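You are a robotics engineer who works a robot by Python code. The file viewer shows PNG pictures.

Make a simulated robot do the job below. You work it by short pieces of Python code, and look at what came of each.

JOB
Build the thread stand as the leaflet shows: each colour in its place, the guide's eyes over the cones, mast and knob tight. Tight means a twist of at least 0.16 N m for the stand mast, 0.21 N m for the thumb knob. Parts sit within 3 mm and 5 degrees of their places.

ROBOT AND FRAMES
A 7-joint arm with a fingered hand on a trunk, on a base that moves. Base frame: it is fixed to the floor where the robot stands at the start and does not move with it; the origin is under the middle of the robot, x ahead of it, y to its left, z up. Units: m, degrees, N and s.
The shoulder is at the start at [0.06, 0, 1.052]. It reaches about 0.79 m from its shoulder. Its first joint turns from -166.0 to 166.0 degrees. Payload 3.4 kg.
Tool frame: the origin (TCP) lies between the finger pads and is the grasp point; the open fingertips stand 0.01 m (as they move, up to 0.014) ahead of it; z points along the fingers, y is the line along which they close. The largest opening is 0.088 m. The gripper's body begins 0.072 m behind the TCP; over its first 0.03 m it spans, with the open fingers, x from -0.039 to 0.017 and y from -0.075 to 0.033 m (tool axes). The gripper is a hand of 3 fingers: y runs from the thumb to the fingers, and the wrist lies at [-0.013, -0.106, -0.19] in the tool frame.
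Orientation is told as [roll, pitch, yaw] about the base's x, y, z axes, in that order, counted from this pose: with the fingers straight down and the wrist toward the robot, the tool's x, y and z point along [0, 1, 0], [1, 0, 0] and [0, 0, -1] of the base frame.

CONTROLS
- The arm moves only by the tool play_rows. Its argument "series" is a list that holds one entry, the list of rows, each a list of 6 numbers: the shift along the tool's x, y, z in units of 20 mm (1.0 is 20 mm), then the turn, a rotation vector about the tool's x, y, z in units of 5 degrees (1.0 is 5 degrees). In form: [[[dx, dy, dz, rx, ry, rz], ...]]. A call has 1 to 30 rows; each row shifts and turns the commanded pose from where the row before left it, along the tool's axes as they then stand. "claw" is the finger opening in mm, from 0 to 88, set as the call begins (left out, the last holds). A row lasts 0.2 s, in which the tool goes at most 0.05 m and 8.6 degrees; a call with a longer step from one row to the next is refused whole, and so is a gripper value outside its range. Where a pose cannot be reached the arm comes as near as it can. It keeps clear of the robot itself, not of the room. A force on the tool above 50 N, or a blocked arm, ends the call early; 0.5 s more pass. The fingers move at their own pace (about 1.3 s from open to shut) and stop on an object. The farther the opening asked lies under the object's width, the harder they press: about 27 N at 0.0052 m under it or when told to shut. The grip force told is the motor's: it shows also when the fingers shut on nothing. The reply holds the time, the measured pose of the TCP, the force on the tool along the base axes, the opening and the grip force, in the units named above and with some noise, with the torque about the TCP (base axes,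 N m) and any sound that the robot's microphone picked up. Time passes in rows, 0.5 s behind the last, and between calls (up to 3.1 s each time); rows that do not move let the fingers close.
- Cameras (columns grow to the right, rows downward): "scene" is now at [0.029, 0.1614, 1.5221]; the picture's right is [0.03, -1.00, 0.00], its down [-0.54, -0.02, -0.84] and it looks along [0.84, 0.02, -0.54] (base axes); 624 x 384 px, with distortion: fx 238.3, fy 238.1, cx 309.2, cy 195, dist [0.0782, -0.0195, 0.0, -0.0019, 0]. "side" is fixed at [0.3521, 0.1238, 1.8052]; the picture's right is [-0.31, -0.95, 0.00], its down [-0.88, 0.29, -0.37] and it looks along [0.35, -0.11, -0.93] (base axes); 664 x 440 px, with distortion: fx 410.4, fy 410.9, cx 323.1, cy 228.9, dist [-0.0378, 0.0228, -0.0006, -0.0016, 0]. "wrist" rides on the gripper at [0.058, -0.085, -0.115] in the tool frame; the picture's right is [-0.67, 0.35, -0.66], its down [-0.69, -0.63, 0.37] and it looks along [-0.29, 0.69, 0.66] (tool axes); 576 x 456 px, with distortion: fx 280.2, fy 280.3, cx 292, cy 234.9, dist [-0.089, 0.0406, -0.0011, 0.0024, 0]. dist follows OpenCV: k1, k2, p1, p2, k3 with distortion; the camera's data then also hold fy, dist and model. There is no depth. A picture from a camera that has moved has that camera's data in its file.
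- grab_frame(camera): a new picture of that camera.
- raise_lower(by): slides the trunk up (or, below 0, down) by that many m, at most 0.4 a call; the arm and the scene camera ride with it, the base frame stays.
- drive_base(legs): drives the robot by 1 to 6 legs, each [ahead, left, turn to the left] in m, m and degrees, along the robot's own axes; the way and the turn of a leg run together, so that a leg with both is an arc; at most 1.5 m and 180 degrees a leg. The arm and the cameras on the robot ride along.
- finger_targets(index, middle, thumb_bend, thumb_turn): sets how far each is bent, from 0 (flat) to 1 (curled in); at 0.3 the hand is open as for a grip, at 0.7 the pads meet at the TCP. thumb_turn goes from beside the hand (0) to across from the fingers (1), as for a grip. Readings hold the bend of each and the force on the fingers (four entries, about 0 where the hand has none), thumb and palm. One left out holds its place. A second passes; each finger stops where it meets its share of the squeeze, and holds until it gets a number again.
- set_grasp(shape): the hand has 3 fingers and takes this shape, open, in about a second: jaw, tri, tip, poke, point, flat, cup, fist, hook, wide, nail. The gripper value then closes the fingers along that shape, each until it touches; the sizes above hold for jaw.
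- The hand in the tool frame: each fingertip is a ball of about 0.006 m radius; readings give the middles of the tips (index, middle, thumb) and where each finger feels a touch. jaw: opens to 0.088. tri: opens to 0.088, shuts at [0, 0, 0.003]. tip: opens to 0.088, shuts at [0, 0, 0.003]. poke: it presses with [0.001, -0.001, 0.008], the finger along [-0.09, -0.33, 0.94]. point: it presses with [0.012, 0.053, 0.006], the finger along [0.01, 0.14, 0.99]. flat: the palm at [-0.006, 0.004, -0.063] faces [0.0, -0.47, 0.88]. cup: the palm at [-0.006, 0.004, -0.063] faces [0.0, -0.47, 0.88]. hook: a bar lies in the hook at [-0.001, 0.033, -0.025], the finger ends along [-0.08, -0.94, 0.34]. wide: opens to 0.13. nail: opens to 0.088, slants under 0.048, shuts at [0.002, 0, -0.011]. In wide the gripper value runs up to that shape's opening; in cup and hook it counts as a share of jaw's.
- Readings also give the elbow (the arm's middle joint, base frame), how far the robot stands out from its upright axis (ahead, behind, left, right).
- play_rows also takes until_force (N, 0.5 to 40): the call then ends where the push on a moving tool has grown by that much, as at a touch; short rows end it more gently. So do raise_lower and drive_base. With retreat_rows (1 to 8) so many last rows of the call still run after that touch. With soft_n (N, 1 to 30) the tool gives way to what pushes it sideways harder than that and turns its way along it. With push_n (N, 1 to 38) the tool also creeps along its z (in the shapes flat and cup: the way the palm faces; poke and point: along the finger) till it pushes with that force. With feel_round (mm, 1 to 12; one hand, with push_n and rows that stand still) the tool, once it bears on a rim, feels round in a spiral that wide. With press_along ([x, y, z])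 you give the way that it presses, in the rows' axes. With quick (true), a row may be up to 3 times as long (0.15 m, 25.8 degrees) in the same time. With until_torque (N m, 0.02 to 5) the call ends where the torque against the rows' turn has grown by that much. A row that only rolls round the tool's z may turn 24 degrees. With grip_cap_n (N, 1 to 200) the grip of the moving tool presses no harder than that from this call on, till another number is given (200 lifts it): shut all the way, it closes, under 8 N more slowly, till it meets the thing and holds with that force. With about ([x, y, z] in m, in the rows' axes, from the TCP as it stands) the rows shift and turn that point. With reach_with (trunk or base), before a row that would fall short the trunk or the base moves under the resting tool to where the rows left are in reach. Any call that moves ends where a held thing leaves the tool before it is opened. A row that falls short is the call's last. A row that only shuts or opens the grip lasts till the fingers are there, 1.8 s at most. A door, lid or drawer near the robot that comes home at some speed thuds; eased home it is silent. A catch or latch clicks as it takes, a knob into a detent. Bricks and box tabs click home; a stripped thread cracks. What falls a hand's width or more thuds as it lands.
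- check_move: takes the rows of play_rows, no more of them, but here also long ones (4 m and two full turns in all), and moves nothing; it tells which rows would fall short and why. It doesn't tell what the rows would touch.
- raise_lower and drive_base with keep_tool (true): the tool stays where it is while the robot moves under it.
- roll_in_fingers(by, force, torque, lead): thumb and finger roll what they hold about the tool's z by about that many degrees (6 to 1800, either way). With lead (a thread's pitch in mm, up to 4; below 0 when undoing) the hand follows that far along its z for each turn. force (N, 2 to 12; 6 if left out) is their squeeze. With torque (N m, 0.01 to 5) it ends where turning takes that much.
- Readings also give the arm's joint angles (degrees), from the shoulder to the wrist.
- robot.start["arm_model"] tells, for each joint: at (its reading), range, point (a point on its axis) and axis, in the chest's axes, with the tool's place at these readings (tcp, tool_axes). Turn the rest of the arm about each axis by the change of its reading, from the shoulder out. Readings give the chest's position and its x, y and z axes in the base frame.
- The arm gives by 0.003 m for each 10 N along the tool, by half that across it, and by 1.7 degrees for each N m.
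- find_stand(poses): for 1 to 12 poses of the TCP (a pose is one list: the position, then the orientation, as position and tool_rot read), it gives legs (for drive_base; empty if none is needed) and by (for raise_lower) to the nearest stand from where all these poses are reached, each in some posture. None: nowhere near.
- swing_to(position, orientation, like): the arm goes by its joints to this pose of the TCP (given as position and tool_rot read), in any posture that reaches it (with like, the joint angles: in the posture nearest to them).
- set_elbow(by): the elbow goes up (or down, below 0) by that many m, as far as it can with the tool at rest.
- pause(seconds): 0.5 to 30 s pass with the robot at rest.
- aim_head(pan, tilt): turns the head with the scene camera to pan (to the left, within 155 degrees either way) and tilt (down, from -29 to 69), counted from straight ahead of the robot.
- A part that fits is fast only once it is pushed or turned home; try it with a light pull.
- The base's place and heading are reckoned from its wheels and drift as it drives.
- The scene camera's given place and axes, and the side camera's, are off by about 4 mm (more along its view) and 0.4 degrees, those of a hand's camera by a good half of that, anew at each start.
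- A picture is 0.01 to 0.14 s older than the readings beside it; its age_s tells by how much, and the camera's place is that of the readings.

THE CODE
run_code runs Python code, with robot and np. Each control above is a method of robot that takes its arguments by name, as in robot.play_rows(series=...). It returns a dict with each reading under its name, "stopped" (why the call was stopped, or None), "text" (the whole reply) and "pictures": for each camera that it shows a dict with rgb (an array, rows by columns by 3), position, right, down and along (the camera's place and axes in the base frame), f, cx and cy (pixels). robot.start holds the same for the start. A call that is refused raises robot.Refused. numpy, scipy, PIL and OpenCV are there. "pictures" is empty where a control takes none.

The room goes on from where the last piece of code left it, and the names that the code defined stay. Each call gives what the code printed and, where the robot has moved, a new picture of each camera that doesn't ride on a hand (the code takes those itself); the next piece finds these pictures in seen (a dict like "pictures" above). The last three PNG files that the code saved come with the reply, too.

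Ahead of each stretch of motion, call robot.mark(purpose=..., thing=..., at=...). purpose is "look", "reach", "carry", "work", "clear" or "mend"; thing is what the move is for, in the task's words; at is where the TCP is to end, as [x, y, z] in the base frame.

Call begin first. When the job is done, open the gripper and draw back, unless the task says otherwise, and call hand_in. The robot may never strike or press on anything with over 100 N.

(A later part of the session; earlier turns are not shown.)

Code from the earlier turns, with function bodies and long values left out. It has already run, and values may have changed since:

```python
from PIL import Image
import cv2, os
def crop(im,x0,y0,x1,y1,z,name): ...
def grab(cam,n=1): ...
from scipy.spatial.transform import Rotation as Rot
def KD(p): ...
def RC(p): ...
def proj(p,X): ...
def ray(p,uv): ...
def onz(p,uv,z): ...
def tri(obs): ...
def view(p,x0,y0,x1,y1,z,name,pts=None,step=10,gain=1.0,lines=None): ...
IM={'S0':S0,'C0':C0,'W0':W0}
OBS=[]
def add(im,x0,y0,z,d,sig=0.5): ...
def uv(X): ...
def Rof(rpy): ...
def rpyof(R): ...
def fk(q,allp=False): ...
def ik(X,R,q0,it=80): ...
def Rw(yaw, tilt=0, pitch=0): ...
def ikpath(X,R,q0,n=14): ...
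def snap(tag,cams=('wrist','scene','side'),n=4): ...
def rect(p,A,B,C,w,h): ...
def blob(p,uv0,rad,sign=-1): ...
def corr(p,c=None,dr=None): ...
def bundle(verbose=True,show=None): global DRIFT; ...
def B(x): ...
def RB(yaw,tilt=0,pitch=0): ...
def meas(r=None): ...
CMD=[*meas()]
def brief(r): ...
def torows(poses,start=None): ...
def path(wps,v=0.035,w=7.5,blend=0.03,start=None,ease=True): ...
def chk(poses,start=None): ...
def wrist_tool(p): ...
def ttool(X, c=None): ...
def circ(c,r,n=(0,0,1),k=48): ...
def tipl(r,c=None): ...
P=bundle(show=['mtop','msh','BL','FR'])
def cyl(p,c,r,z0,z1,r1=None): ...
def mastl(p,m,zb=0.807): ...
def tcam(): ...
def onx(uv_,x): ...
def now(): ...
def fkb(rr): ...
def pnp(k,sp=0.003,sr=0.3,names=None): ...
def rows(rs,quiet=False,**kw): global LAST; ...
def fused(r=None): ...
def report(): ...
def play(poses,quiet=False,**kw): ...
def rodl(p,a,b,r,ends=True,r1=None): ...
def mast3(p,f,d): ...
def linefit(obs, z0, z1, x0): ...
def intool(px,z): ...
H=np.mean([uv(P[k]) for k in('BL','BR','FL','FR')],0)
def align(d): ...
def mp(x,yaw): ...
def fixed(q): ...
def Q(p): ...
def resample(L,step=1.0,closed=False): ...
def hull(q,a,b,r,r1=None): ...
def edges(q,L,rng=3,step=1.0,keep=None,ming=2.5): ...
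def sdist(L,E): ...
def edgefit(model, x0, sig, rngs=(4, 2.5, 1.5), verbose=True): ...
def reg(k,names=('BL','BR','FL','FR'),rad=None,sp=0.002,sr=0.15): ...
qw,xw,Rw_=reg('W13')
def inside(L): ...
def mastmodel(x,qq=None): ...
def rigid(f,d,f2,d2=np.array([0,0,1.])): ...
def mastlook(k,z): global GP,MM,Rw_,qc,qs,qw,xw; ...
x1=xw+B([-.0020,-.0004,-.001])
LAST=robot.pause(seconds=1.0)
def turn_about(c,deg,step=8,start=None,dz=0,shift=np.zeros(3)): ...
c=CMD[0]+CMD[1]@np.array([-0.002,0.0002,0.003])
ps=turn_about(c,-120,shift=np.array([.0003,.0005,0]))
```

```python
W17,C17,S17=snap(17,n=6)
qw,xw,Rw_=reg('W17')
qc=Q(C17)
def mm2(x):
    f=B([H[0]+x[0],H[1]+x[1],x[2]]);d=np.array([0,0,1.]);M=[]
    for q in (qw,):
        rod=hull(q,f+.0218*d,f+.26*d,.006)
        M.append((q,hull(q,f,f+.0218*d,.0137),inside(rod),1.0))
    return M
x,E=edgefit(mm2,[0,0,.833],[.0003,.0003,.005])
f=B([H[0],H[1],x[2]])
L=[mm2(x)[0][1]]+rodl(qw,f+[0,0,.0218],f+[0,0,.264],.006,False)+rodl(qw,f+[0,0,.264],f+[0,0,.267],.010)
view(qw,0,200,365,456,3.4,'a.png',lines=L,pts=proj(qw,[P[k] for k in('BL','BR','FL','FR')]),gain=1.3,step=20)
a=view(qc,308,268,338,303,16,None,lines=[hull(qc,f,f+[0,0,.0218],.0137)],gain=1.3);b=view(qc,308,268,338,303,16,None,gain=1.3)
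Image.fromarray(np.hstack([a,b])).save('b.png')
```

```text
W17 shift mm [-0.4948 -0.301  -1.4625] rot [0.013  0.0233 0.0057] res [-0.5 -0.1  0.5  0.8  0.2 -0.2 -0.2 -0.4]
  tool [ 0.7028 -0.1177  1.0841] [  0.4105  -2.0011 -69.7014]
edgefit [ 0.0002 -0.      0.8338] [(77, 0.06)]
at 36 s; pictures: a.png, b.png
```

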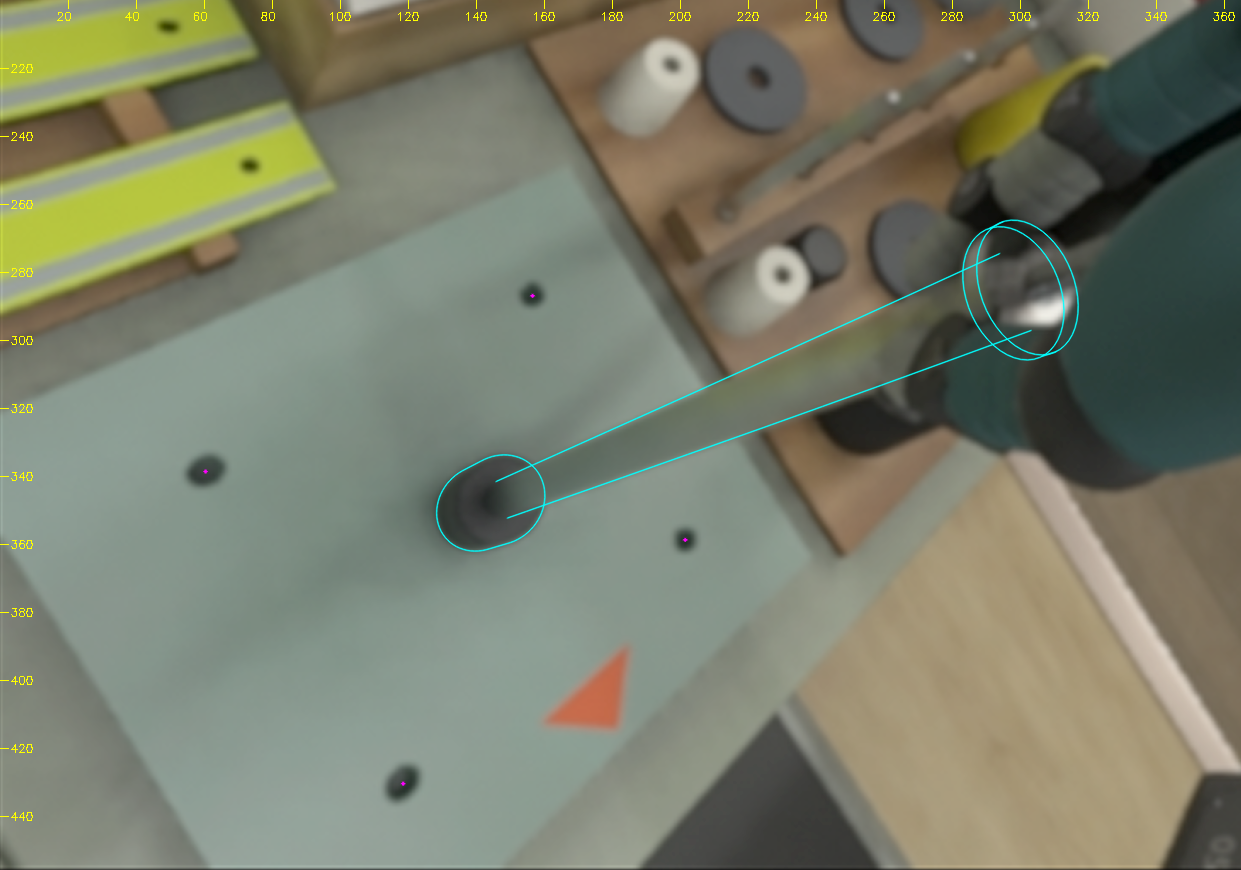

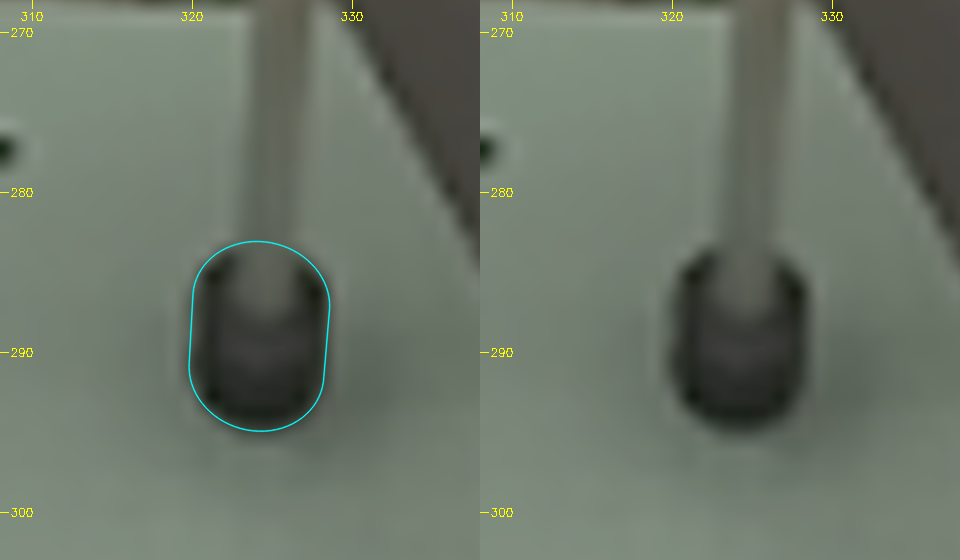

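```python
CMD[:]=fused()
hold=[tuple(CMD)]*2
ps=hold+path([(B([H[0],H[1],1.105]),RB(-45)),(B([H[0],H[1],1.148]),RB(25))],v=0.02,w=8,blend=0.01)
chk(ps)
robot.mark(purpose='reach',thing='stand mast',at=B([H[0],H[1],1.117]).round(3).tolist())
play(ps,claw=44)
LAST=robot.set_grasp(shape='tip');CMD[:]=fused();brief(LAST)
W18,C18,S18=snap(18,n=5)
qw,xw,Rw_=reg('W18');qc,_,_=reg('C18');qs,_,_=reg('S18')
def mastv(q,zf,zc): 
    f=B([H[0],H[1],0]);Z=np.array([0,0,1.])
    return [hull(q,f+zf*Z,f+(zf+.0218)*Z,.0137)]+rodl(q,f+(zf+.0218)*Z,f+(zc-.002)*Z,.006,False)+[hull(q,f+(zc-.002)*Z,f+zc*Z,.010)]+rodl(q,f+zc*Z,f+(zc+.028)*Z,.003)
a=view(qw,115,270,285,380,7,None,lines=mastv(qw,.8335,1.0998),gain=1.3);b=view(qw,115,270,285,380,7,None,gain=1.3)
Image.fromarray(np.vstack([a,b])).save('a.png')
```

```text
16 every row is in reach
fingertips at the last pose, as now bent (base frame): [[0.687, 0.189, 1.143], [0.698, 0.18, 1.143], [0.68, 0.174, 1.144]]
t 41.2 uv [ 0.7022 -0.1162  1.1492] rot [-0.2  0.  25. ] F [-0.1 -0.1 -0.6] T [0.007 0.041 0.   ] w 0.0445 gf 0.0 ff [0.0, 0.0, 0.1, 0.1, 0.1, 0.0] q [-14.7, 4.2, -4.7, 86.6, 11.3, 53.6, -18.6] stopped: None
   | joints allow a turn about the tool's z of: [110.0, -80.0]
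    cam [ 0.7021 -0.1163  1.148 ] [-0.29  0.04 25.07]    fk [ 0.7019 -0.1164  1.1491] [-0.13 -0.01 25.1 ]    fused [ 0.7021 -0.1163  1.1488] [-0.21  0.01 25.05]
    aim [ 0.7008 -0.1158  1.148 ]
t 42.1 uv [ 0.7021 -0.1162  1.1489] rot [-0.2  0.  25. ] F [ 1.  -0.3  0.3] T [0.012 0.027 0.   ] w 0.0834 gf 0.1 ff [0.0, 0.1, 0.0, 0.1, 0.0, 0.0] q [-14.7, 4.2, -4.7, 86.6, 11.2, 53.6, -18.5] stopped: None
W18 shift mm [0.8697 1.4897 0.3356] rot [ 0.0833 -0.0553  0.0726] res [ 0.4 -0.7 -0.3  0.4 -0.3  0.5  0.3 -0.4]
  tool [ 0.703  -0.1145  1.1482] [-0.2019  0.0026 25.1113]
C18 shift mm [ 0.0501  0.0566 -0.1666] rot [ 0.0022 -0.0024 -0.0078] res [ 0.4 -0.1 -0.1 -0.1 -0.   0.2 -0.2 -0. ]
  tool [ 0.3337 -0.0669  1.4159] [ 47.5144  -8.7094 -18.6685]
S18 shift mm [ 0.2872 -0.081  -0.5988] rot [ 0.0122  0.0113 -0.0116] res [-0.2 -0.1  0.4  0.8 -0.  -0.3 -0.2 -0.4]
  tool [ 0.3981 -0.047   1.6532] [ 34.5697  24.5476 -64.7281]
at 42 s; pictures: scene, side, a.png
```

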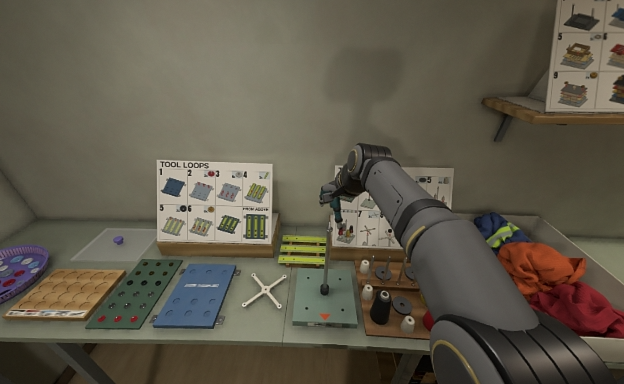

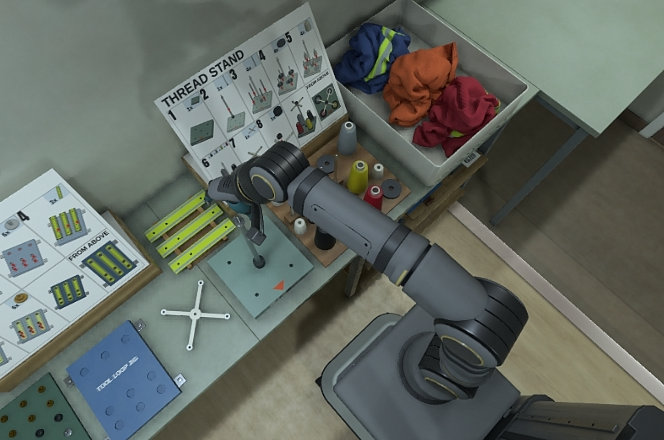

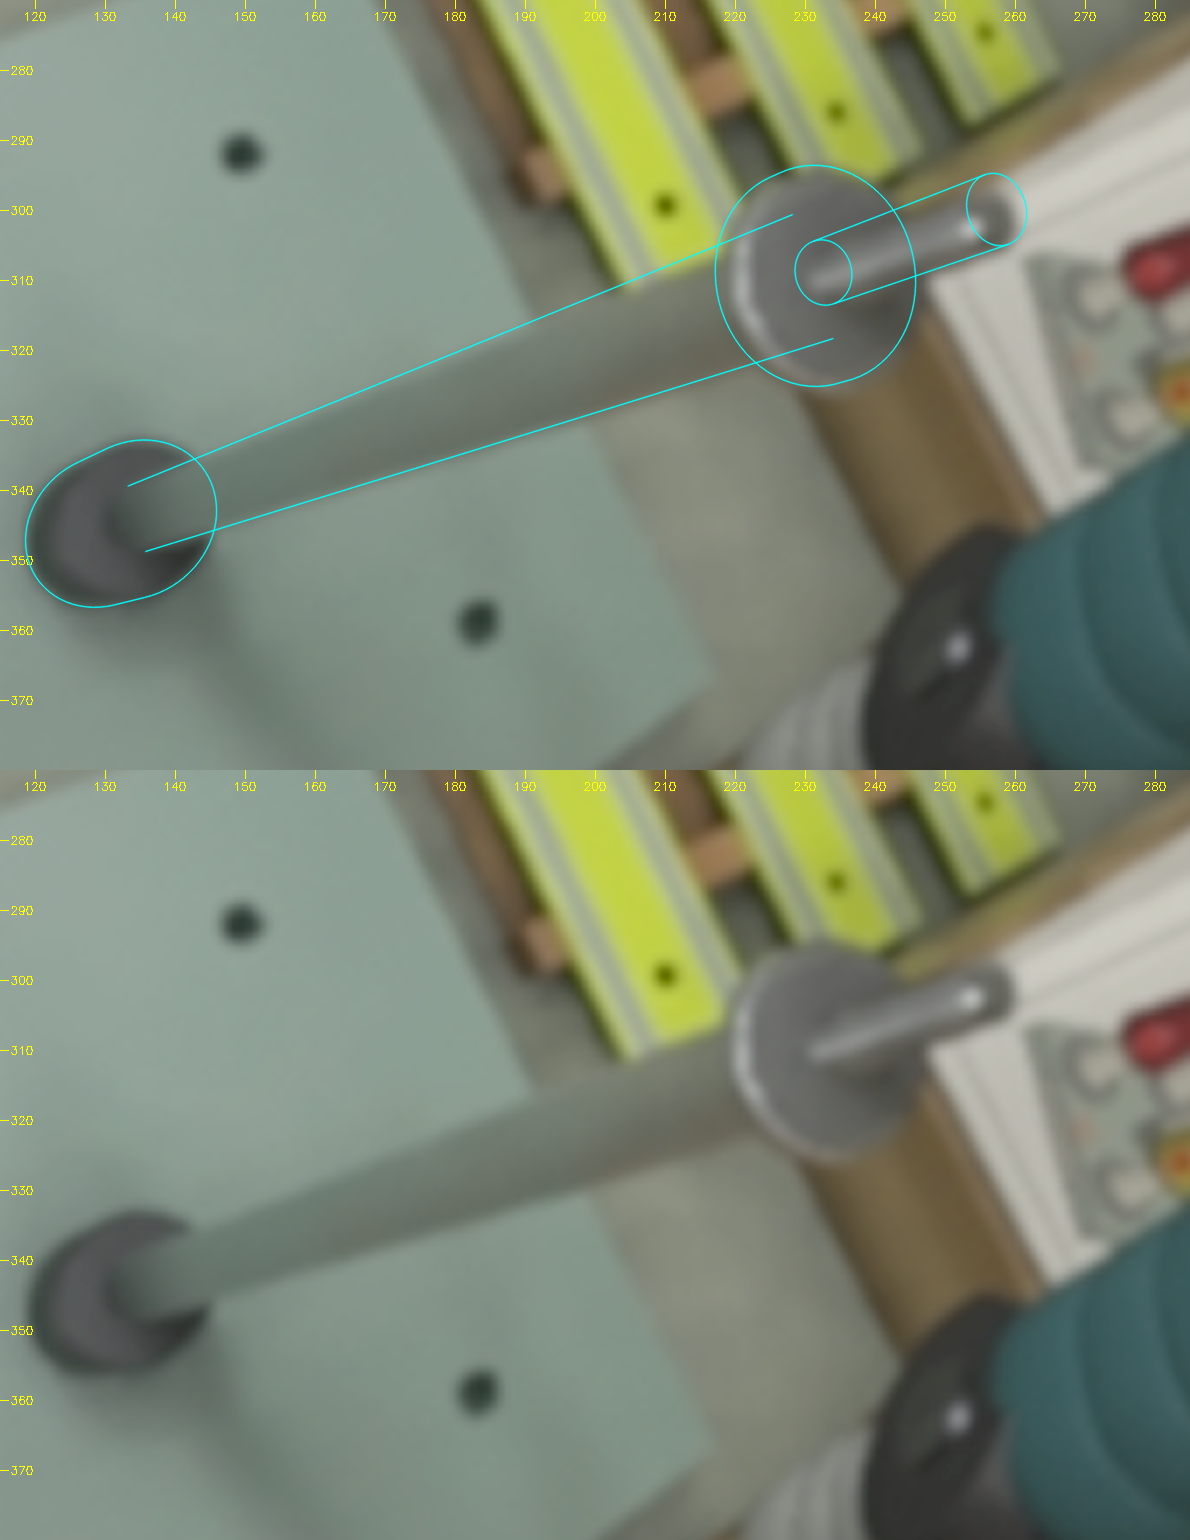

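```python
def collar(qq,z0):
    def m(x): return [(q,hull(q,B([x[0],x[1],x[2]-.002]),B(x[:3]),.010),None,1.0 if q is qq[0] else .6) for q in qq]
    return edgefit(m,[H[0],H[1],z0],[.0007,.0007,.004],rngs=(2.5,1.5,1.2))[0]
cz=collar((qw,qc,qs),1.101)
CMD[:]=xw,Rw_
Rm=RB(25)
tg=B([cz[0],cz[1],cz[2]+0.0155])
play(path([(tg+[0,0,.015],Rm),(tg,Rm)],v=0.012,blend=0.006),claw=16)
W19,=snap(19,('wrist',),n=3)
qw,xw,Rw_=reg('W19')
print(Rw_.T@(B(cz)-xw),LAST['fingertips'])
a=view(qw,225,235,345,355,6,None,lines=mastv(qw,.8335,cz[2])+tipl(LAST),gain=1.3);b=view(qw,225,235,345,355,6,None,gain=1.3)
Image.fromarray(np.hstack([a,b])).save('a.png')
```

```text
edgefit [ 0.7013 -0.1165  1.1011] [(78, 0.28), (13, 0.23), (24, 0.28)]
t 43.8 uv [ 0.7006 -0.1173  1.1162] rot [-0.2  0.  25. ] F [-1.4 -0.1  0.4] T [-0.004 -0.009  0.01 ] w 0.0187 gf 0.1 ff [0.0, 0.1, 0.0, 0.1, 0.0, 0.0] q [-14.5, 3.5, -4.5, 93.4, 12.2, 47.7, -20.1] stopped: None
   | joints allow a turn about the tool's z of: [120.0, -90.0]
    cam [ 0.6995 -0.1161  1.1159] [-0.25  0.06 25.12]    fk [ 0.7    -0.1173  1.1164] [-0.1   0.08 25.03]    fused [ 0.7    -0.1169  1.1161] [-0.18  0.05 25.04]
    aim [ 0.7013 -0.1165  1.1166]
W19 shift mm [ 1.2725  0.6685 -0.1473] rot [ 0.0359 -0.0708  0.0502] res [ 0.3 -0.2 -0.  -0.1 -0.1  0.5 -0.1 -0.3]
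  tool [ 0.7009 -0.1153  1.1158] [-0.2449 -0.0159 25.1659]
[-0.0012 -0.0002  0.0147] [[-0.0003, 0.0146, 0.0032], [-0.0068, -0.0027, -0.0401], [-0.0004, -0.0149, 0.0014]]
at 44 s; pictures: scene, side, a.png
```

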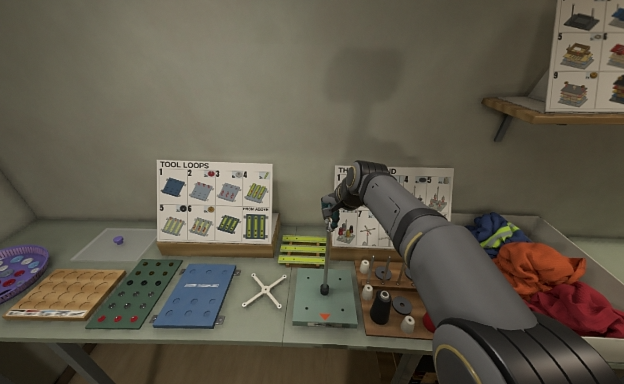

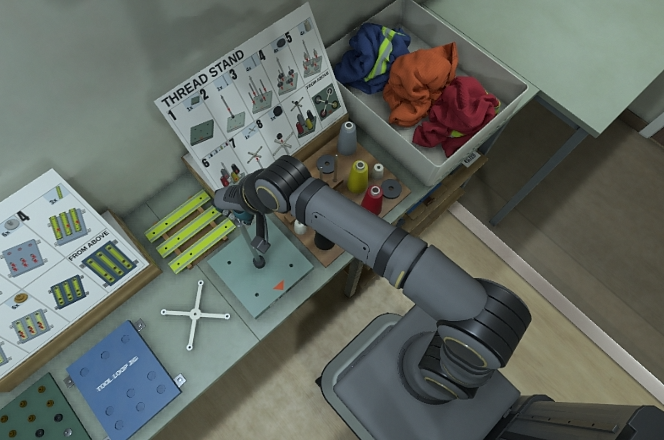

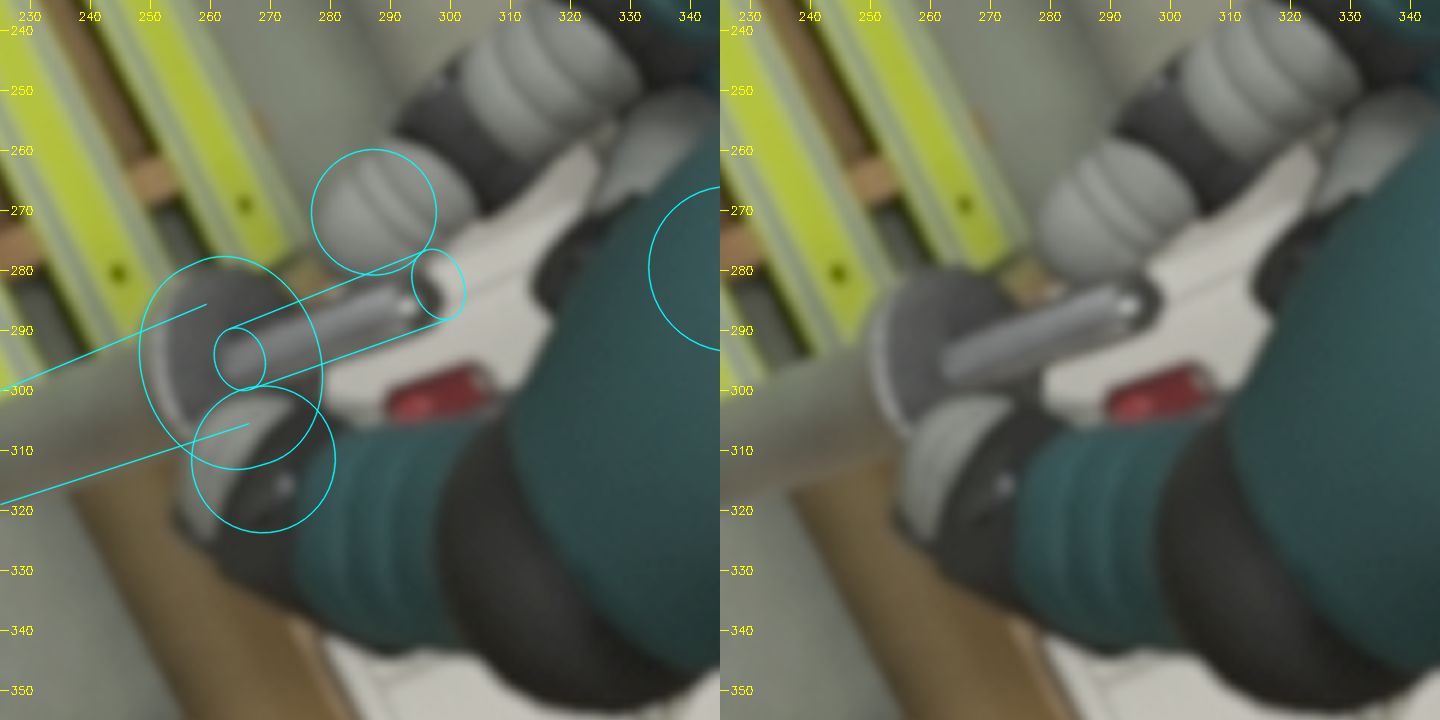

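```python
robot.mark(purpose='work',thing='stand mast',at=(xw-[0,0,.005]).round(3).tolist())
LAST=robot.roll_in_fingers(by=720,force=6,lead=1.25);brief(LAST);CMD[:]=fused();report();print(LAST['fingertips'])
W20,C20,S20=snap(20,n=5)
qw,xw,Rw_=reg('W20');qc,_,_=reg('C20');qs,_,_=reg('S20')
x,E=edgefit(mm2,[0,0,.831],[.0003,.0003,.005])
a=view(qw,115,235,345,375,5.5,None,lines=mastv(qw,x[2],x[2]+.2676),gain=1.3)
Image.fromarray(a).save('a.png')
```

```text
t 77.5 uv [ 0.6976 -0.1224  1.1169] rot [  0.6  -0.7 -14.6] F [ 0.8 -1.8  0.2] T [-0.018  0.008 -0.02 ] w 0.0 gf 9.1 ff [0.0, 0.0, 0.1, 0.1, 0.0, 0.0] q [-22.2, 2.9, -1.6, 94.1, -25.4, 53.4, 45.4] stopped: the grip shut on nothing
   | mean force: [1.41, -2.01, 0.09]
   | fingers rolled: 230.0
   | strokes: 5
   | stopped: the grip shut on nothing
    cam [ 0.6967 -0.1223  1.1173] [  0.5   -0.63 -14.4 ]    fk [ 0.6976 -0.1226  1.1183] [  0.62  -0.6  -14.46]    fused [ 0.6973 -0.1224  1.1175] [  0.57  -0.65 -14.49]
[[0.0009, 0.0039, 0.0032], [-0.0071, -0.002, -0.0489], [-0.0004, -0.0025, 0.0008]]
W20 shift mm [ 2.5089 -1.5686 -2.8864] rot [0.1152 0.0548 0.5057] res [ 5.   0.7 -8.7 -9.   1.4  0.9  1.1  6. ]
  tool [ 0.6998 -0.1231  1.1141] [  0.5946  -0.5515 -13.893 ]
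C20 shift mm [ 0.0301  0.1272 -0.0005] rot [ 0.0062 -0.0079 -0.0037] res [ 0.4  0.  -0.2 -0.2 -0.2  0.   0.   0.1]
  tool [ 0.3337 -0.0672  1.4161] [ 47.5367  -8.7063 -18.6676]
S20 shift mm [-1.815   0.627   3.0978] rot [-0.1757 -0.1256  0.5774] res [ 4.7  1.6 -9.8 -8.1  2.3  1.9  2.6  4.3]
  tool [ 0.3965 -0.0465  1.657 ] [ 34.6163  24.319  -64.1199]
edgefit [0.001  0.0002 0.8308] [(71, 0.1)]
at 78 s; pictures: scene, side, a.png
```

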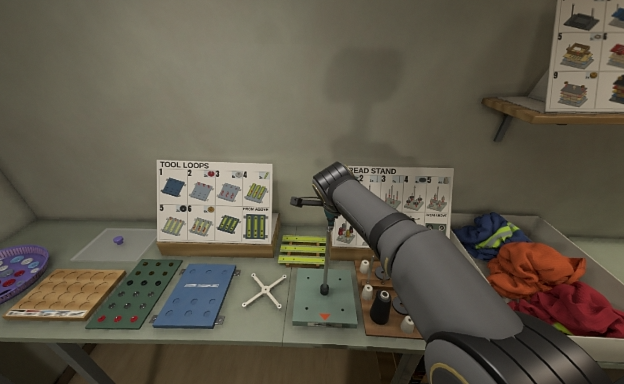

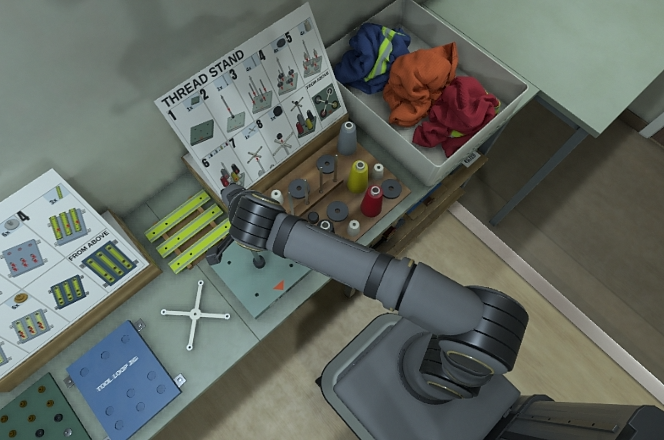

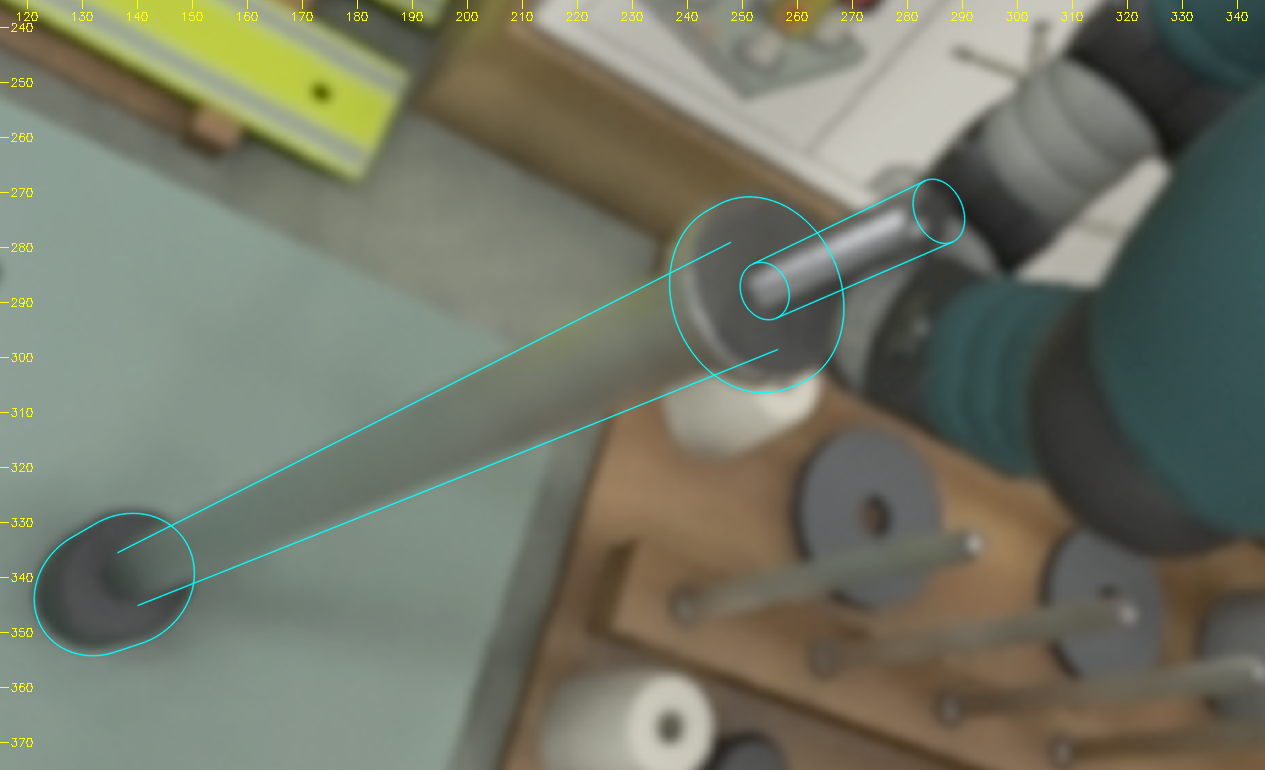

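```python
def reg(k,names=('BL','BR','FL','FR'),rad=None,sp=0.002,sr=0.15,extra=()):
    p=IM[k];q=corr(p);OBS[:]=[o for o in OBS if not(o[0]==k and o[1] in('BL','BR','FL','FR'))]
    for n in names:
        u0=proj(q,P[n])[0];dist=np.linalg.norm(P[n]-q['position']);rr=rad or max(3.5,0.0045/dist*q['f']*1.3+2)
        if not(rr<u0[0]<q['rgb'].shape[1]-rr and rr<u0[1]<q['rgb'].shape[0]-rr): continue
        u=blob(p,u0,rr);OBS.append((k,n,u,0.2))
    q,x,R=pnp(k,sp=sp,sr=sr);return fixed(q),x,R
view(W20,0,150,365,456,3.2,'a.png',pts=proj(corr(W20),[P[k] for k in('BL','BR','FL','FR')]),gain=1.3,step=20)
qc,_,_=reg('C20');qc18,_,_=reg('C18')
a=view(qc18,312,205,345,305,9,None,lines=mastv(qc18,.8335,1.1011),gain=1.3);b=view(qc,312,205,345,305,9,None,lines=mastv(qc,.8335,1.1011),gain=1.3)
Image.fromarray(np.hstack([a,b])).save('b.png')
```

```text
C20 shift mm [ 0.0301  0.1272 -0.0005] rot [ 0.0062 -0.0079 -0.0037] res [ 0.4  0.  -0.2 -0.2 -0.2  0.   0.   0.1]
  tool [ 0.3337 -0.0672  1.4161] [ 47.5367  -8.7063 -18.6676]
C18 shift mm [ 0.0501  0.0566 -0.1666] rot [ 0.0022 -0.0024 -0.0078] res [ 0.4 -0.1 -0.1 -0.1 -0.   0.2 -0.2 -0. ]
  tool [ 0.3337 -0.0669  1.4159] [ 47.5144  -8.7094 -18.6685]
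at 78 s; pictures: a.png, b.png
```

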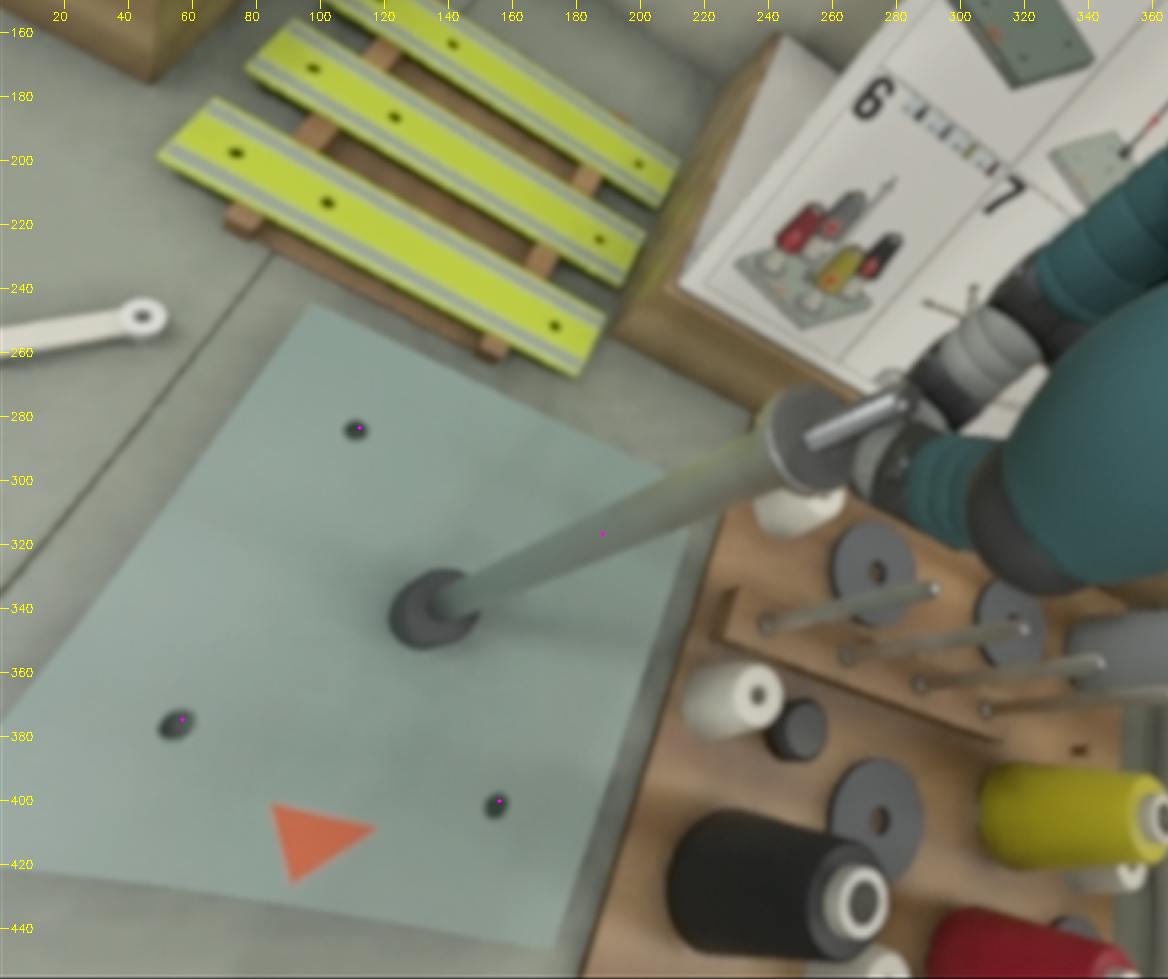

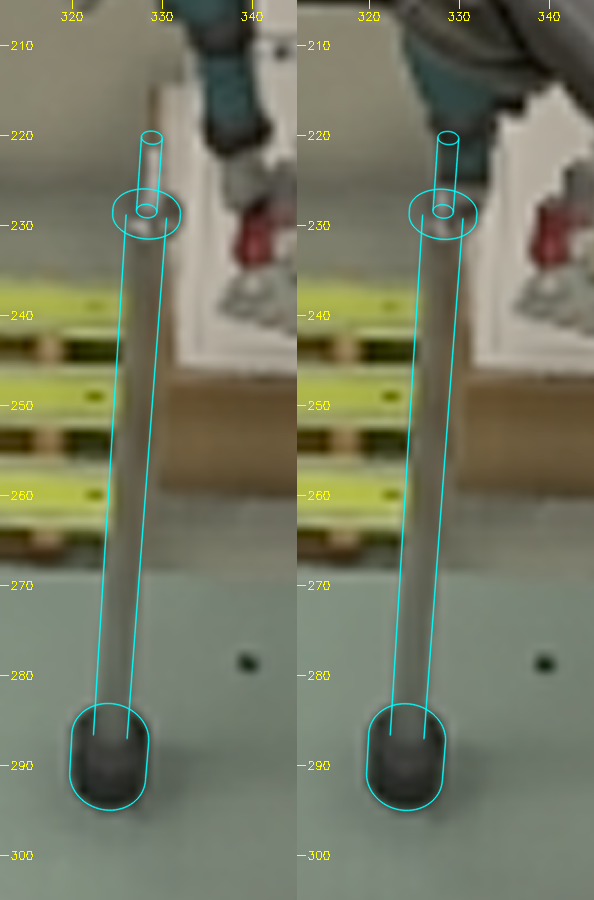

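```python
qw,xw,Rw_=reg('W20',('BL','FL','FR'))
x,E=edgefit(mm2,[0,0,.832],[.0003,.0003,.005])
cz2=collar((qw,),1.100)
for k in(16,17,18): 
    qw,_,_=reg('W%d'%k);edgefit(mm2,[0,0,.833],[.0003,.0003,.005])
qw,xw,Rw_=reg('W20',('BL','FL','FR'))
CMD[:]=xw,Rw_
GOFF=np.array([-0.0018,0,0])
def mpose(yaw,z): R=RB(yaw);return (B([H[0]+.0003,H[1]-.0004,z])-R@GOFF,R)
ps=path([mpose(20,1.112),mpose(100,1.0835)],v=.02,w=8,blend=0.005);chk(ps)
chk([mpose(100,1.0835)]+[mpose(y,1.0835) for y in range(90,-96,-10)])
```

```text
W20 shift mm [ 1.6748 -0.7063 -1.2387] rot [-0.0189 -0.0497  0.0188] res [-0.5 -0.   0.5 -0.2 -0.2  0.3]
  tool [ 0.6985 -0.1231  1.1161] [  0.4904  -0.6856 -14.3788]
edgefit [-0.     -0.0001  0.8344] [(70, 0.09)]
edgefit [ 0.6999 -0.1154  1.1002] [(64, 0.19)]
W16 shift mm [-0.3429  0.7667  0.1756] rot [ 0.0089 -0.0439  0.0741] res [ 0.4  0.2  0.5 -0.7 -0.1  0.7 -0.6 -0.2]
  tool [ 0.7002 -0.1146  1.0857] [ 0.1577 -1.823  50.2903]
edgefit [-0.     -0.0001  0.8339] [(77, 0.14)]
W17 shift mm [-0.4948 -0.301  -1.4625] rot [0.013  0.0233 0.0057] res [-0.5 -0.1  0.5  0.8  0.2 -0.2 -0.2 -0.4]
  tool [ 0.7028 -0.1177  1.0841] [  0.4105  -2.0011 -69.7014]
edgefit [ 0.0002 -0.      0.8338] [(77, 0.06)]
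W18 shift mm [0.8697 1.4897 0.3356] rot [ 0.0833 -0.0553  0.0726] res [ 0.4 -0.7 -0.3  0.4 -0.3  0.5  0.3 -0.4]
  tool [ 0.703  -0.1145  1.1482] [-0.2019  0.0026 25.1113]
edgefit [-0.     -0.0001  0.8338] [(65, 0.09)]
W20 shift mm [ 1.6748 -0.7063 -1.2387] rot [-0.0189 -0.0497  0.0188] res [-0.5 -0.   0.5 -0.2 -0.2  0.3]
  tool [ 0.6985 -0.1231  1.1161] [  0.4904  -0.6856 -14.3788]
16 every row is in reach
fingertips at the last pose, as now bent (base frame): [[0.68, 0.185, 1.083], [0.691, 0.184, 1.135], [0.685, 0.179, 1.085]]
20 every row is in reach
fingertips at the last pose, as now bent (base frame): [[0.689, 0.18, 1.082], [0.679, 0.182, 1.134], [0.685, 0.186, 1.084]]
at 78 s; pictures: scene, side
```

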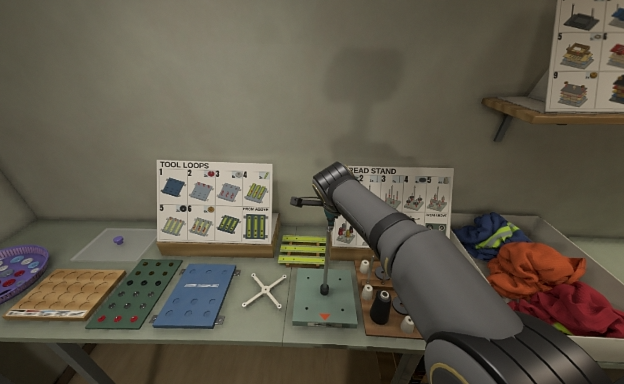

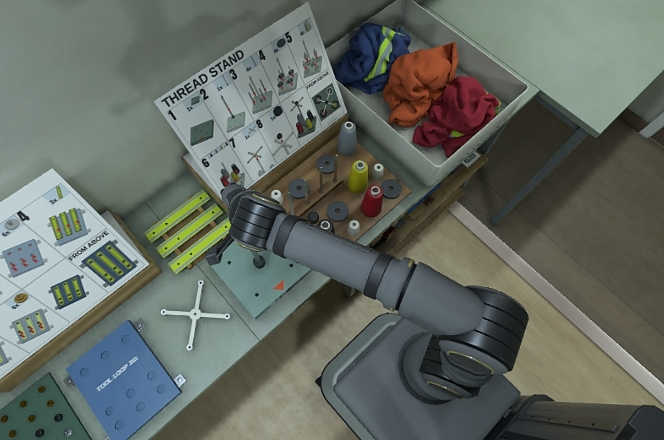

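```python
robot.mark(purpose='reach',thing='stand mast',at=mpose(100,1.0835)[0].round(3).tolist())
LAST=robot.set_grasp(shape='jaw');brief(LAST)
CMD[:]=xw,Rw_
ps=path([mpose(15,1.105),mpose(55,1.0835),mpose(100,1.0835)],v=.02,w=8.3,blend=0.005)
play(ps[:8],claw=50,quiet=True) if False else None
play(ps,claw=34)
K=[20]
def footlook(names=('BL','BR','FL','FR'),pic=True):
    global qw,xw,Rw_
    K[0]+=1;k=K[0];snap(k,('wrist',),n=6)
    q=corr(IM['W%d'%k]);rod=hull(q,B([H[0],H[1],.83]),B([H[0],H[1],1.1]),.014).astype(np.float32)
    names=[n for n in names if cv2.pointPolygonTest(rod,tuple(map(float,proj(q,P[n])[0])),True)<-6]
    qw,xw,Rw_=reg('W%d'%k,names)
    x,E=edgefit(mm2,[0,0,.832],[.0002,.0002,.005])
    print('mast axis in tool',Rw_.T@(B([H[0],H[1],xw[2]-.003])-xw))
    if pic: view(qw,0,200,365,456,3.4,'a.png',lines=mastv(qw,x[2],x[2]+.267),pts=proj(qw,[P[k] for k in names]),gain=1.3,step=20)
    return x
footlook();print(LAST['fingertips'])
```

```text
t 78.4 uv [ 0.6972 -0.1217  1.1171] rot [  0.5  -0.6 -14.5] F [-0.1  0.1 -0.1] T [ 0.013  0.005 -0.02 ] w 0.0786 gf 0.0 ff [0.0, 0.0, 0.0, 0.0, 0.1, 0.0] q [-22.2, 2.9, -1.6, 94.1, -25.4, 53.4, 45.4] stopped: None
t 82.6 uv [ 0.6991 -0.1151  1.0855] rot [-0.1 -0.1 99.8] F [-0.1 -0.5 -0.2] T [0.012 0.027 0.   ] w 0.0338 gf 0.1 ff [0.0, 0.1, 0.0, 0.1, 0.0, 0.1] q [0.2, 31.3, 3.9, 61.6, 34.8, 91.5, -96.9] stopped: None
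   | joints allow a turn about the tool's z of: [200.0, -20.0]
    cam [ 0.7002 -0.116   1.0845] [-0.06 -0.05 99.9 ]    fk [ 0.699  -0.1156  1.086 ] [-0.08 -0.06 99.86]    fused [ 0.6994 -0.1156  1.0854] [-0.08 -0.07 99.85]
    aim [ 0.6993 -0.1165  1.0835]
W21 shift mm [-1.0626  2.3818  0.1453] rot [0.1018 0.0174 0.2303] res [ 0.8 -1.3  0.9  0.6 -1.4  0.7]
  tool [ 0.6987 -0.1132  1.0848] [ -0.0618  -0.1555 100.1297]
edgefit [ 0.0002 -0.0001  0.8341] [(76, 0.13)]
mast axis in tool [-0.0016 -0.0028  0.003 ]
[[0.0049, 0.0221, 0.0029], [-0.0088, 0.0228, 0.0033], [0.0009, -0.0237, 0.0031]]
at 83 s; pictures: scene, side, a.png
```

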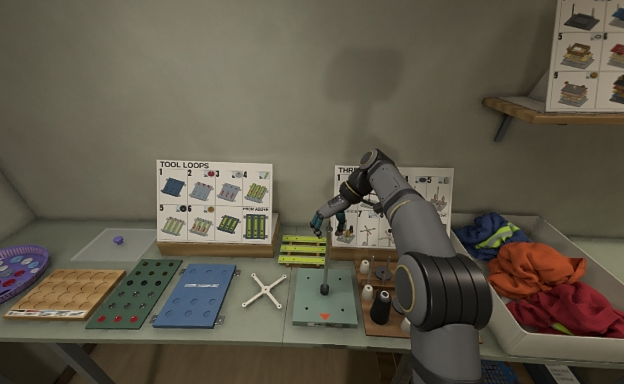

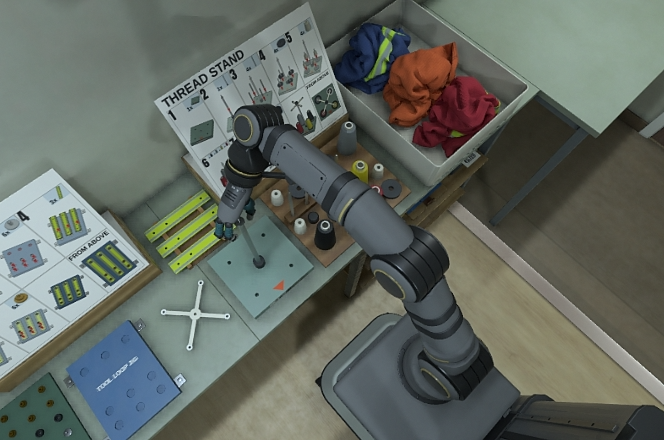

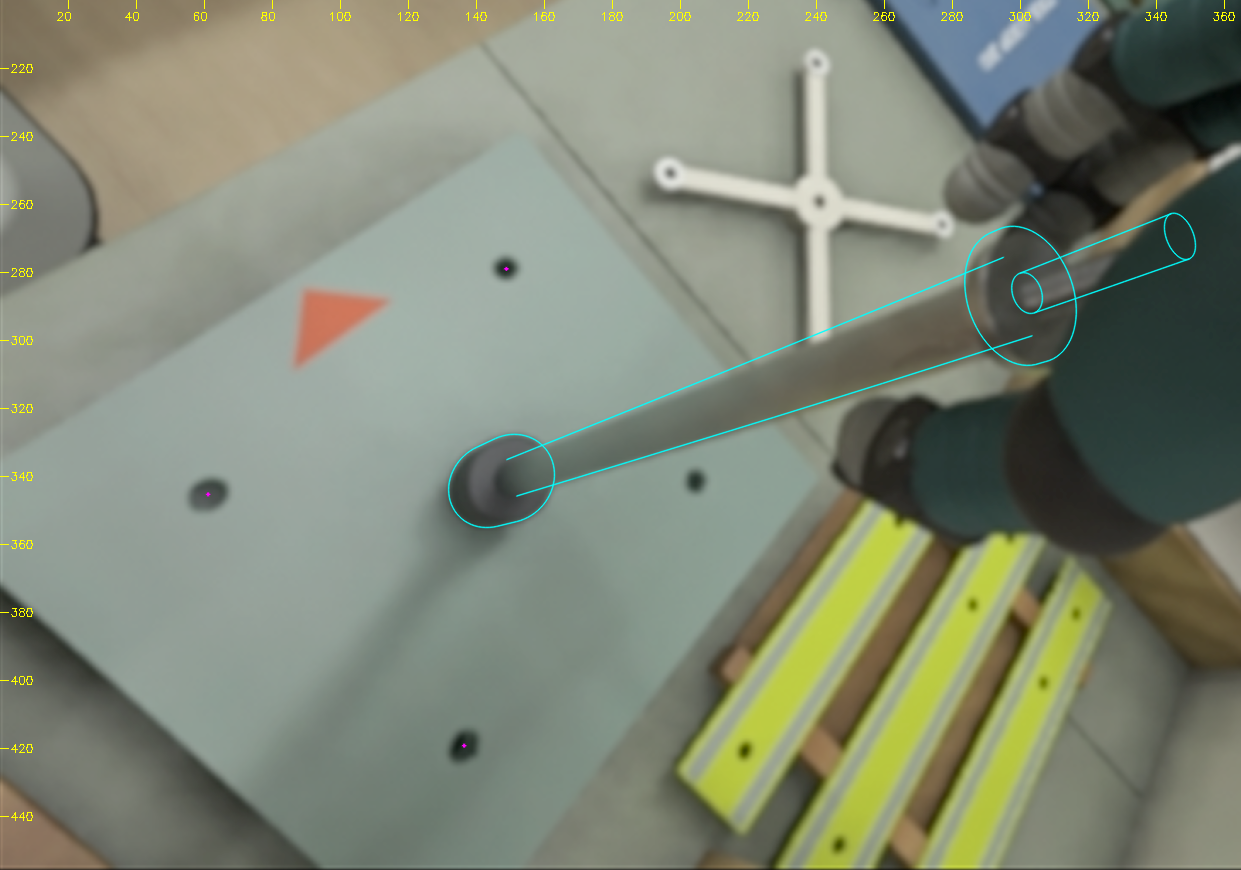

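```python
print(intool((304,287),-0.0155))
robot.mark(purpose='work',thing='stand mast',at=mpose(-90,1.083)[0].round(3).tolist())
rows([[0]*6],claw=0,grip_cap_n=10);print(LAST['fingertips'])
def roll_rows(deg,step):
    n=int(np.ceil(abs(deg)/step))+1;w=np.ones(n);w[0]=w[-1]=0.5
    return [[0,0,0,0,0,a] for a in w/w.sum()*deg/5]
rows(roll_rows(190,12),about=[-0.0018,0,0],push_n=3,until_torque=0.12)
footlook();print(LAST['fingertips'])
```

```text
[-0.0033 -0.0017 -0.0155]
t 84.5 uv [ 0.6978 -0.115   1.0847] rot [-0.1 -0.1 99.8] F [-1.4 -2.4  0.4] T [ 0.009 -0.004 -0.01 ] w 0.0047 gf 8.4 ff [4.3, 2.7, 0.0, 0.1, 7.6, 0.1] q [0.2, 31.3, 3.9, 61.8, 34.8, 91.3, -96.9] stopped: None
   | mean force: [-0.29, -0.36, 0.09]
   | touch: [[0.0012, 0.0034, 0.0035], [-0.0069, 0.003, 0.0031], [-0.0007, -0.0076, 0.0013]]
   | joints allow a turn about the tool's z of: [200.0, -20.0]
    cam [ 0.6992 -0.115   1.0847] [-0.1  -0.05 99.91]    fk [ 0.6991 -0.1158  1.085 ] [-0.05 -0.08 99.74]    fused [ 0.6987 -0.1153  1.0848] [-0.08 -0.08 99.81]
[[0.0058, 0.0053, 0.0027], [-0.0089, 0.0073, 0.0031], [-0.0003, -0.0112, 0.0026]]
t 88.7 uv [ 0.7056 -0.115   1.082 ] rot [  0.3   0.3 -90.1] F [ 8.  -3.6  3.5] T [-0.029  0.057  0.05 ] w 0.0038 gf 10.1 ff [7.8, 8.5, 0.0, 0.1, 8.2, 0.0] q [-31.6, 36.6, -8.1, 53.9, -29.2, 104.3, 111.2] stopped: None
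   | touch: [[0.0012, 0.0012, 0.0029], [-0.0078, 0.0056, 0.003], [-0.001, -0.0042, 0.0022]]
   | joints allow a turn about the tool's z of: [10.0, -210.0]
    cam [ 0.7052 -0.1156  1.0829] [  0.34   0.35 -89.95]    fk [ 0.7069 -0.1172  1.083 ] [  0.37   0.35 -90.1 ]    fused [ 0.7059 -0.1159  1.0827] [  0.34   0.33 -90.05]
W22 shift mm [-0.407  -1.2223 -1.351 ] rot [-0.0189  0.0138 -0.0607] res [ 0.1 -0.4 -0.1  0.4 -0.   0.1]
  tool [ 0.7047 -0.1168  1.0816] [  0.324    0.3262 -90.006 ]
edgefit [ 0.    -0.     0.834] [(75, 0.08)]
mast axis in tool [-0.0039 -0.001   0.003 ]
[[0.0039, 0.0019, 0.0018], [-0.01, 0.0081, 0.0025], [-0.0003, -0.0073, 0.0018]]
at 89 s; pictures: scene, side, a.png
```

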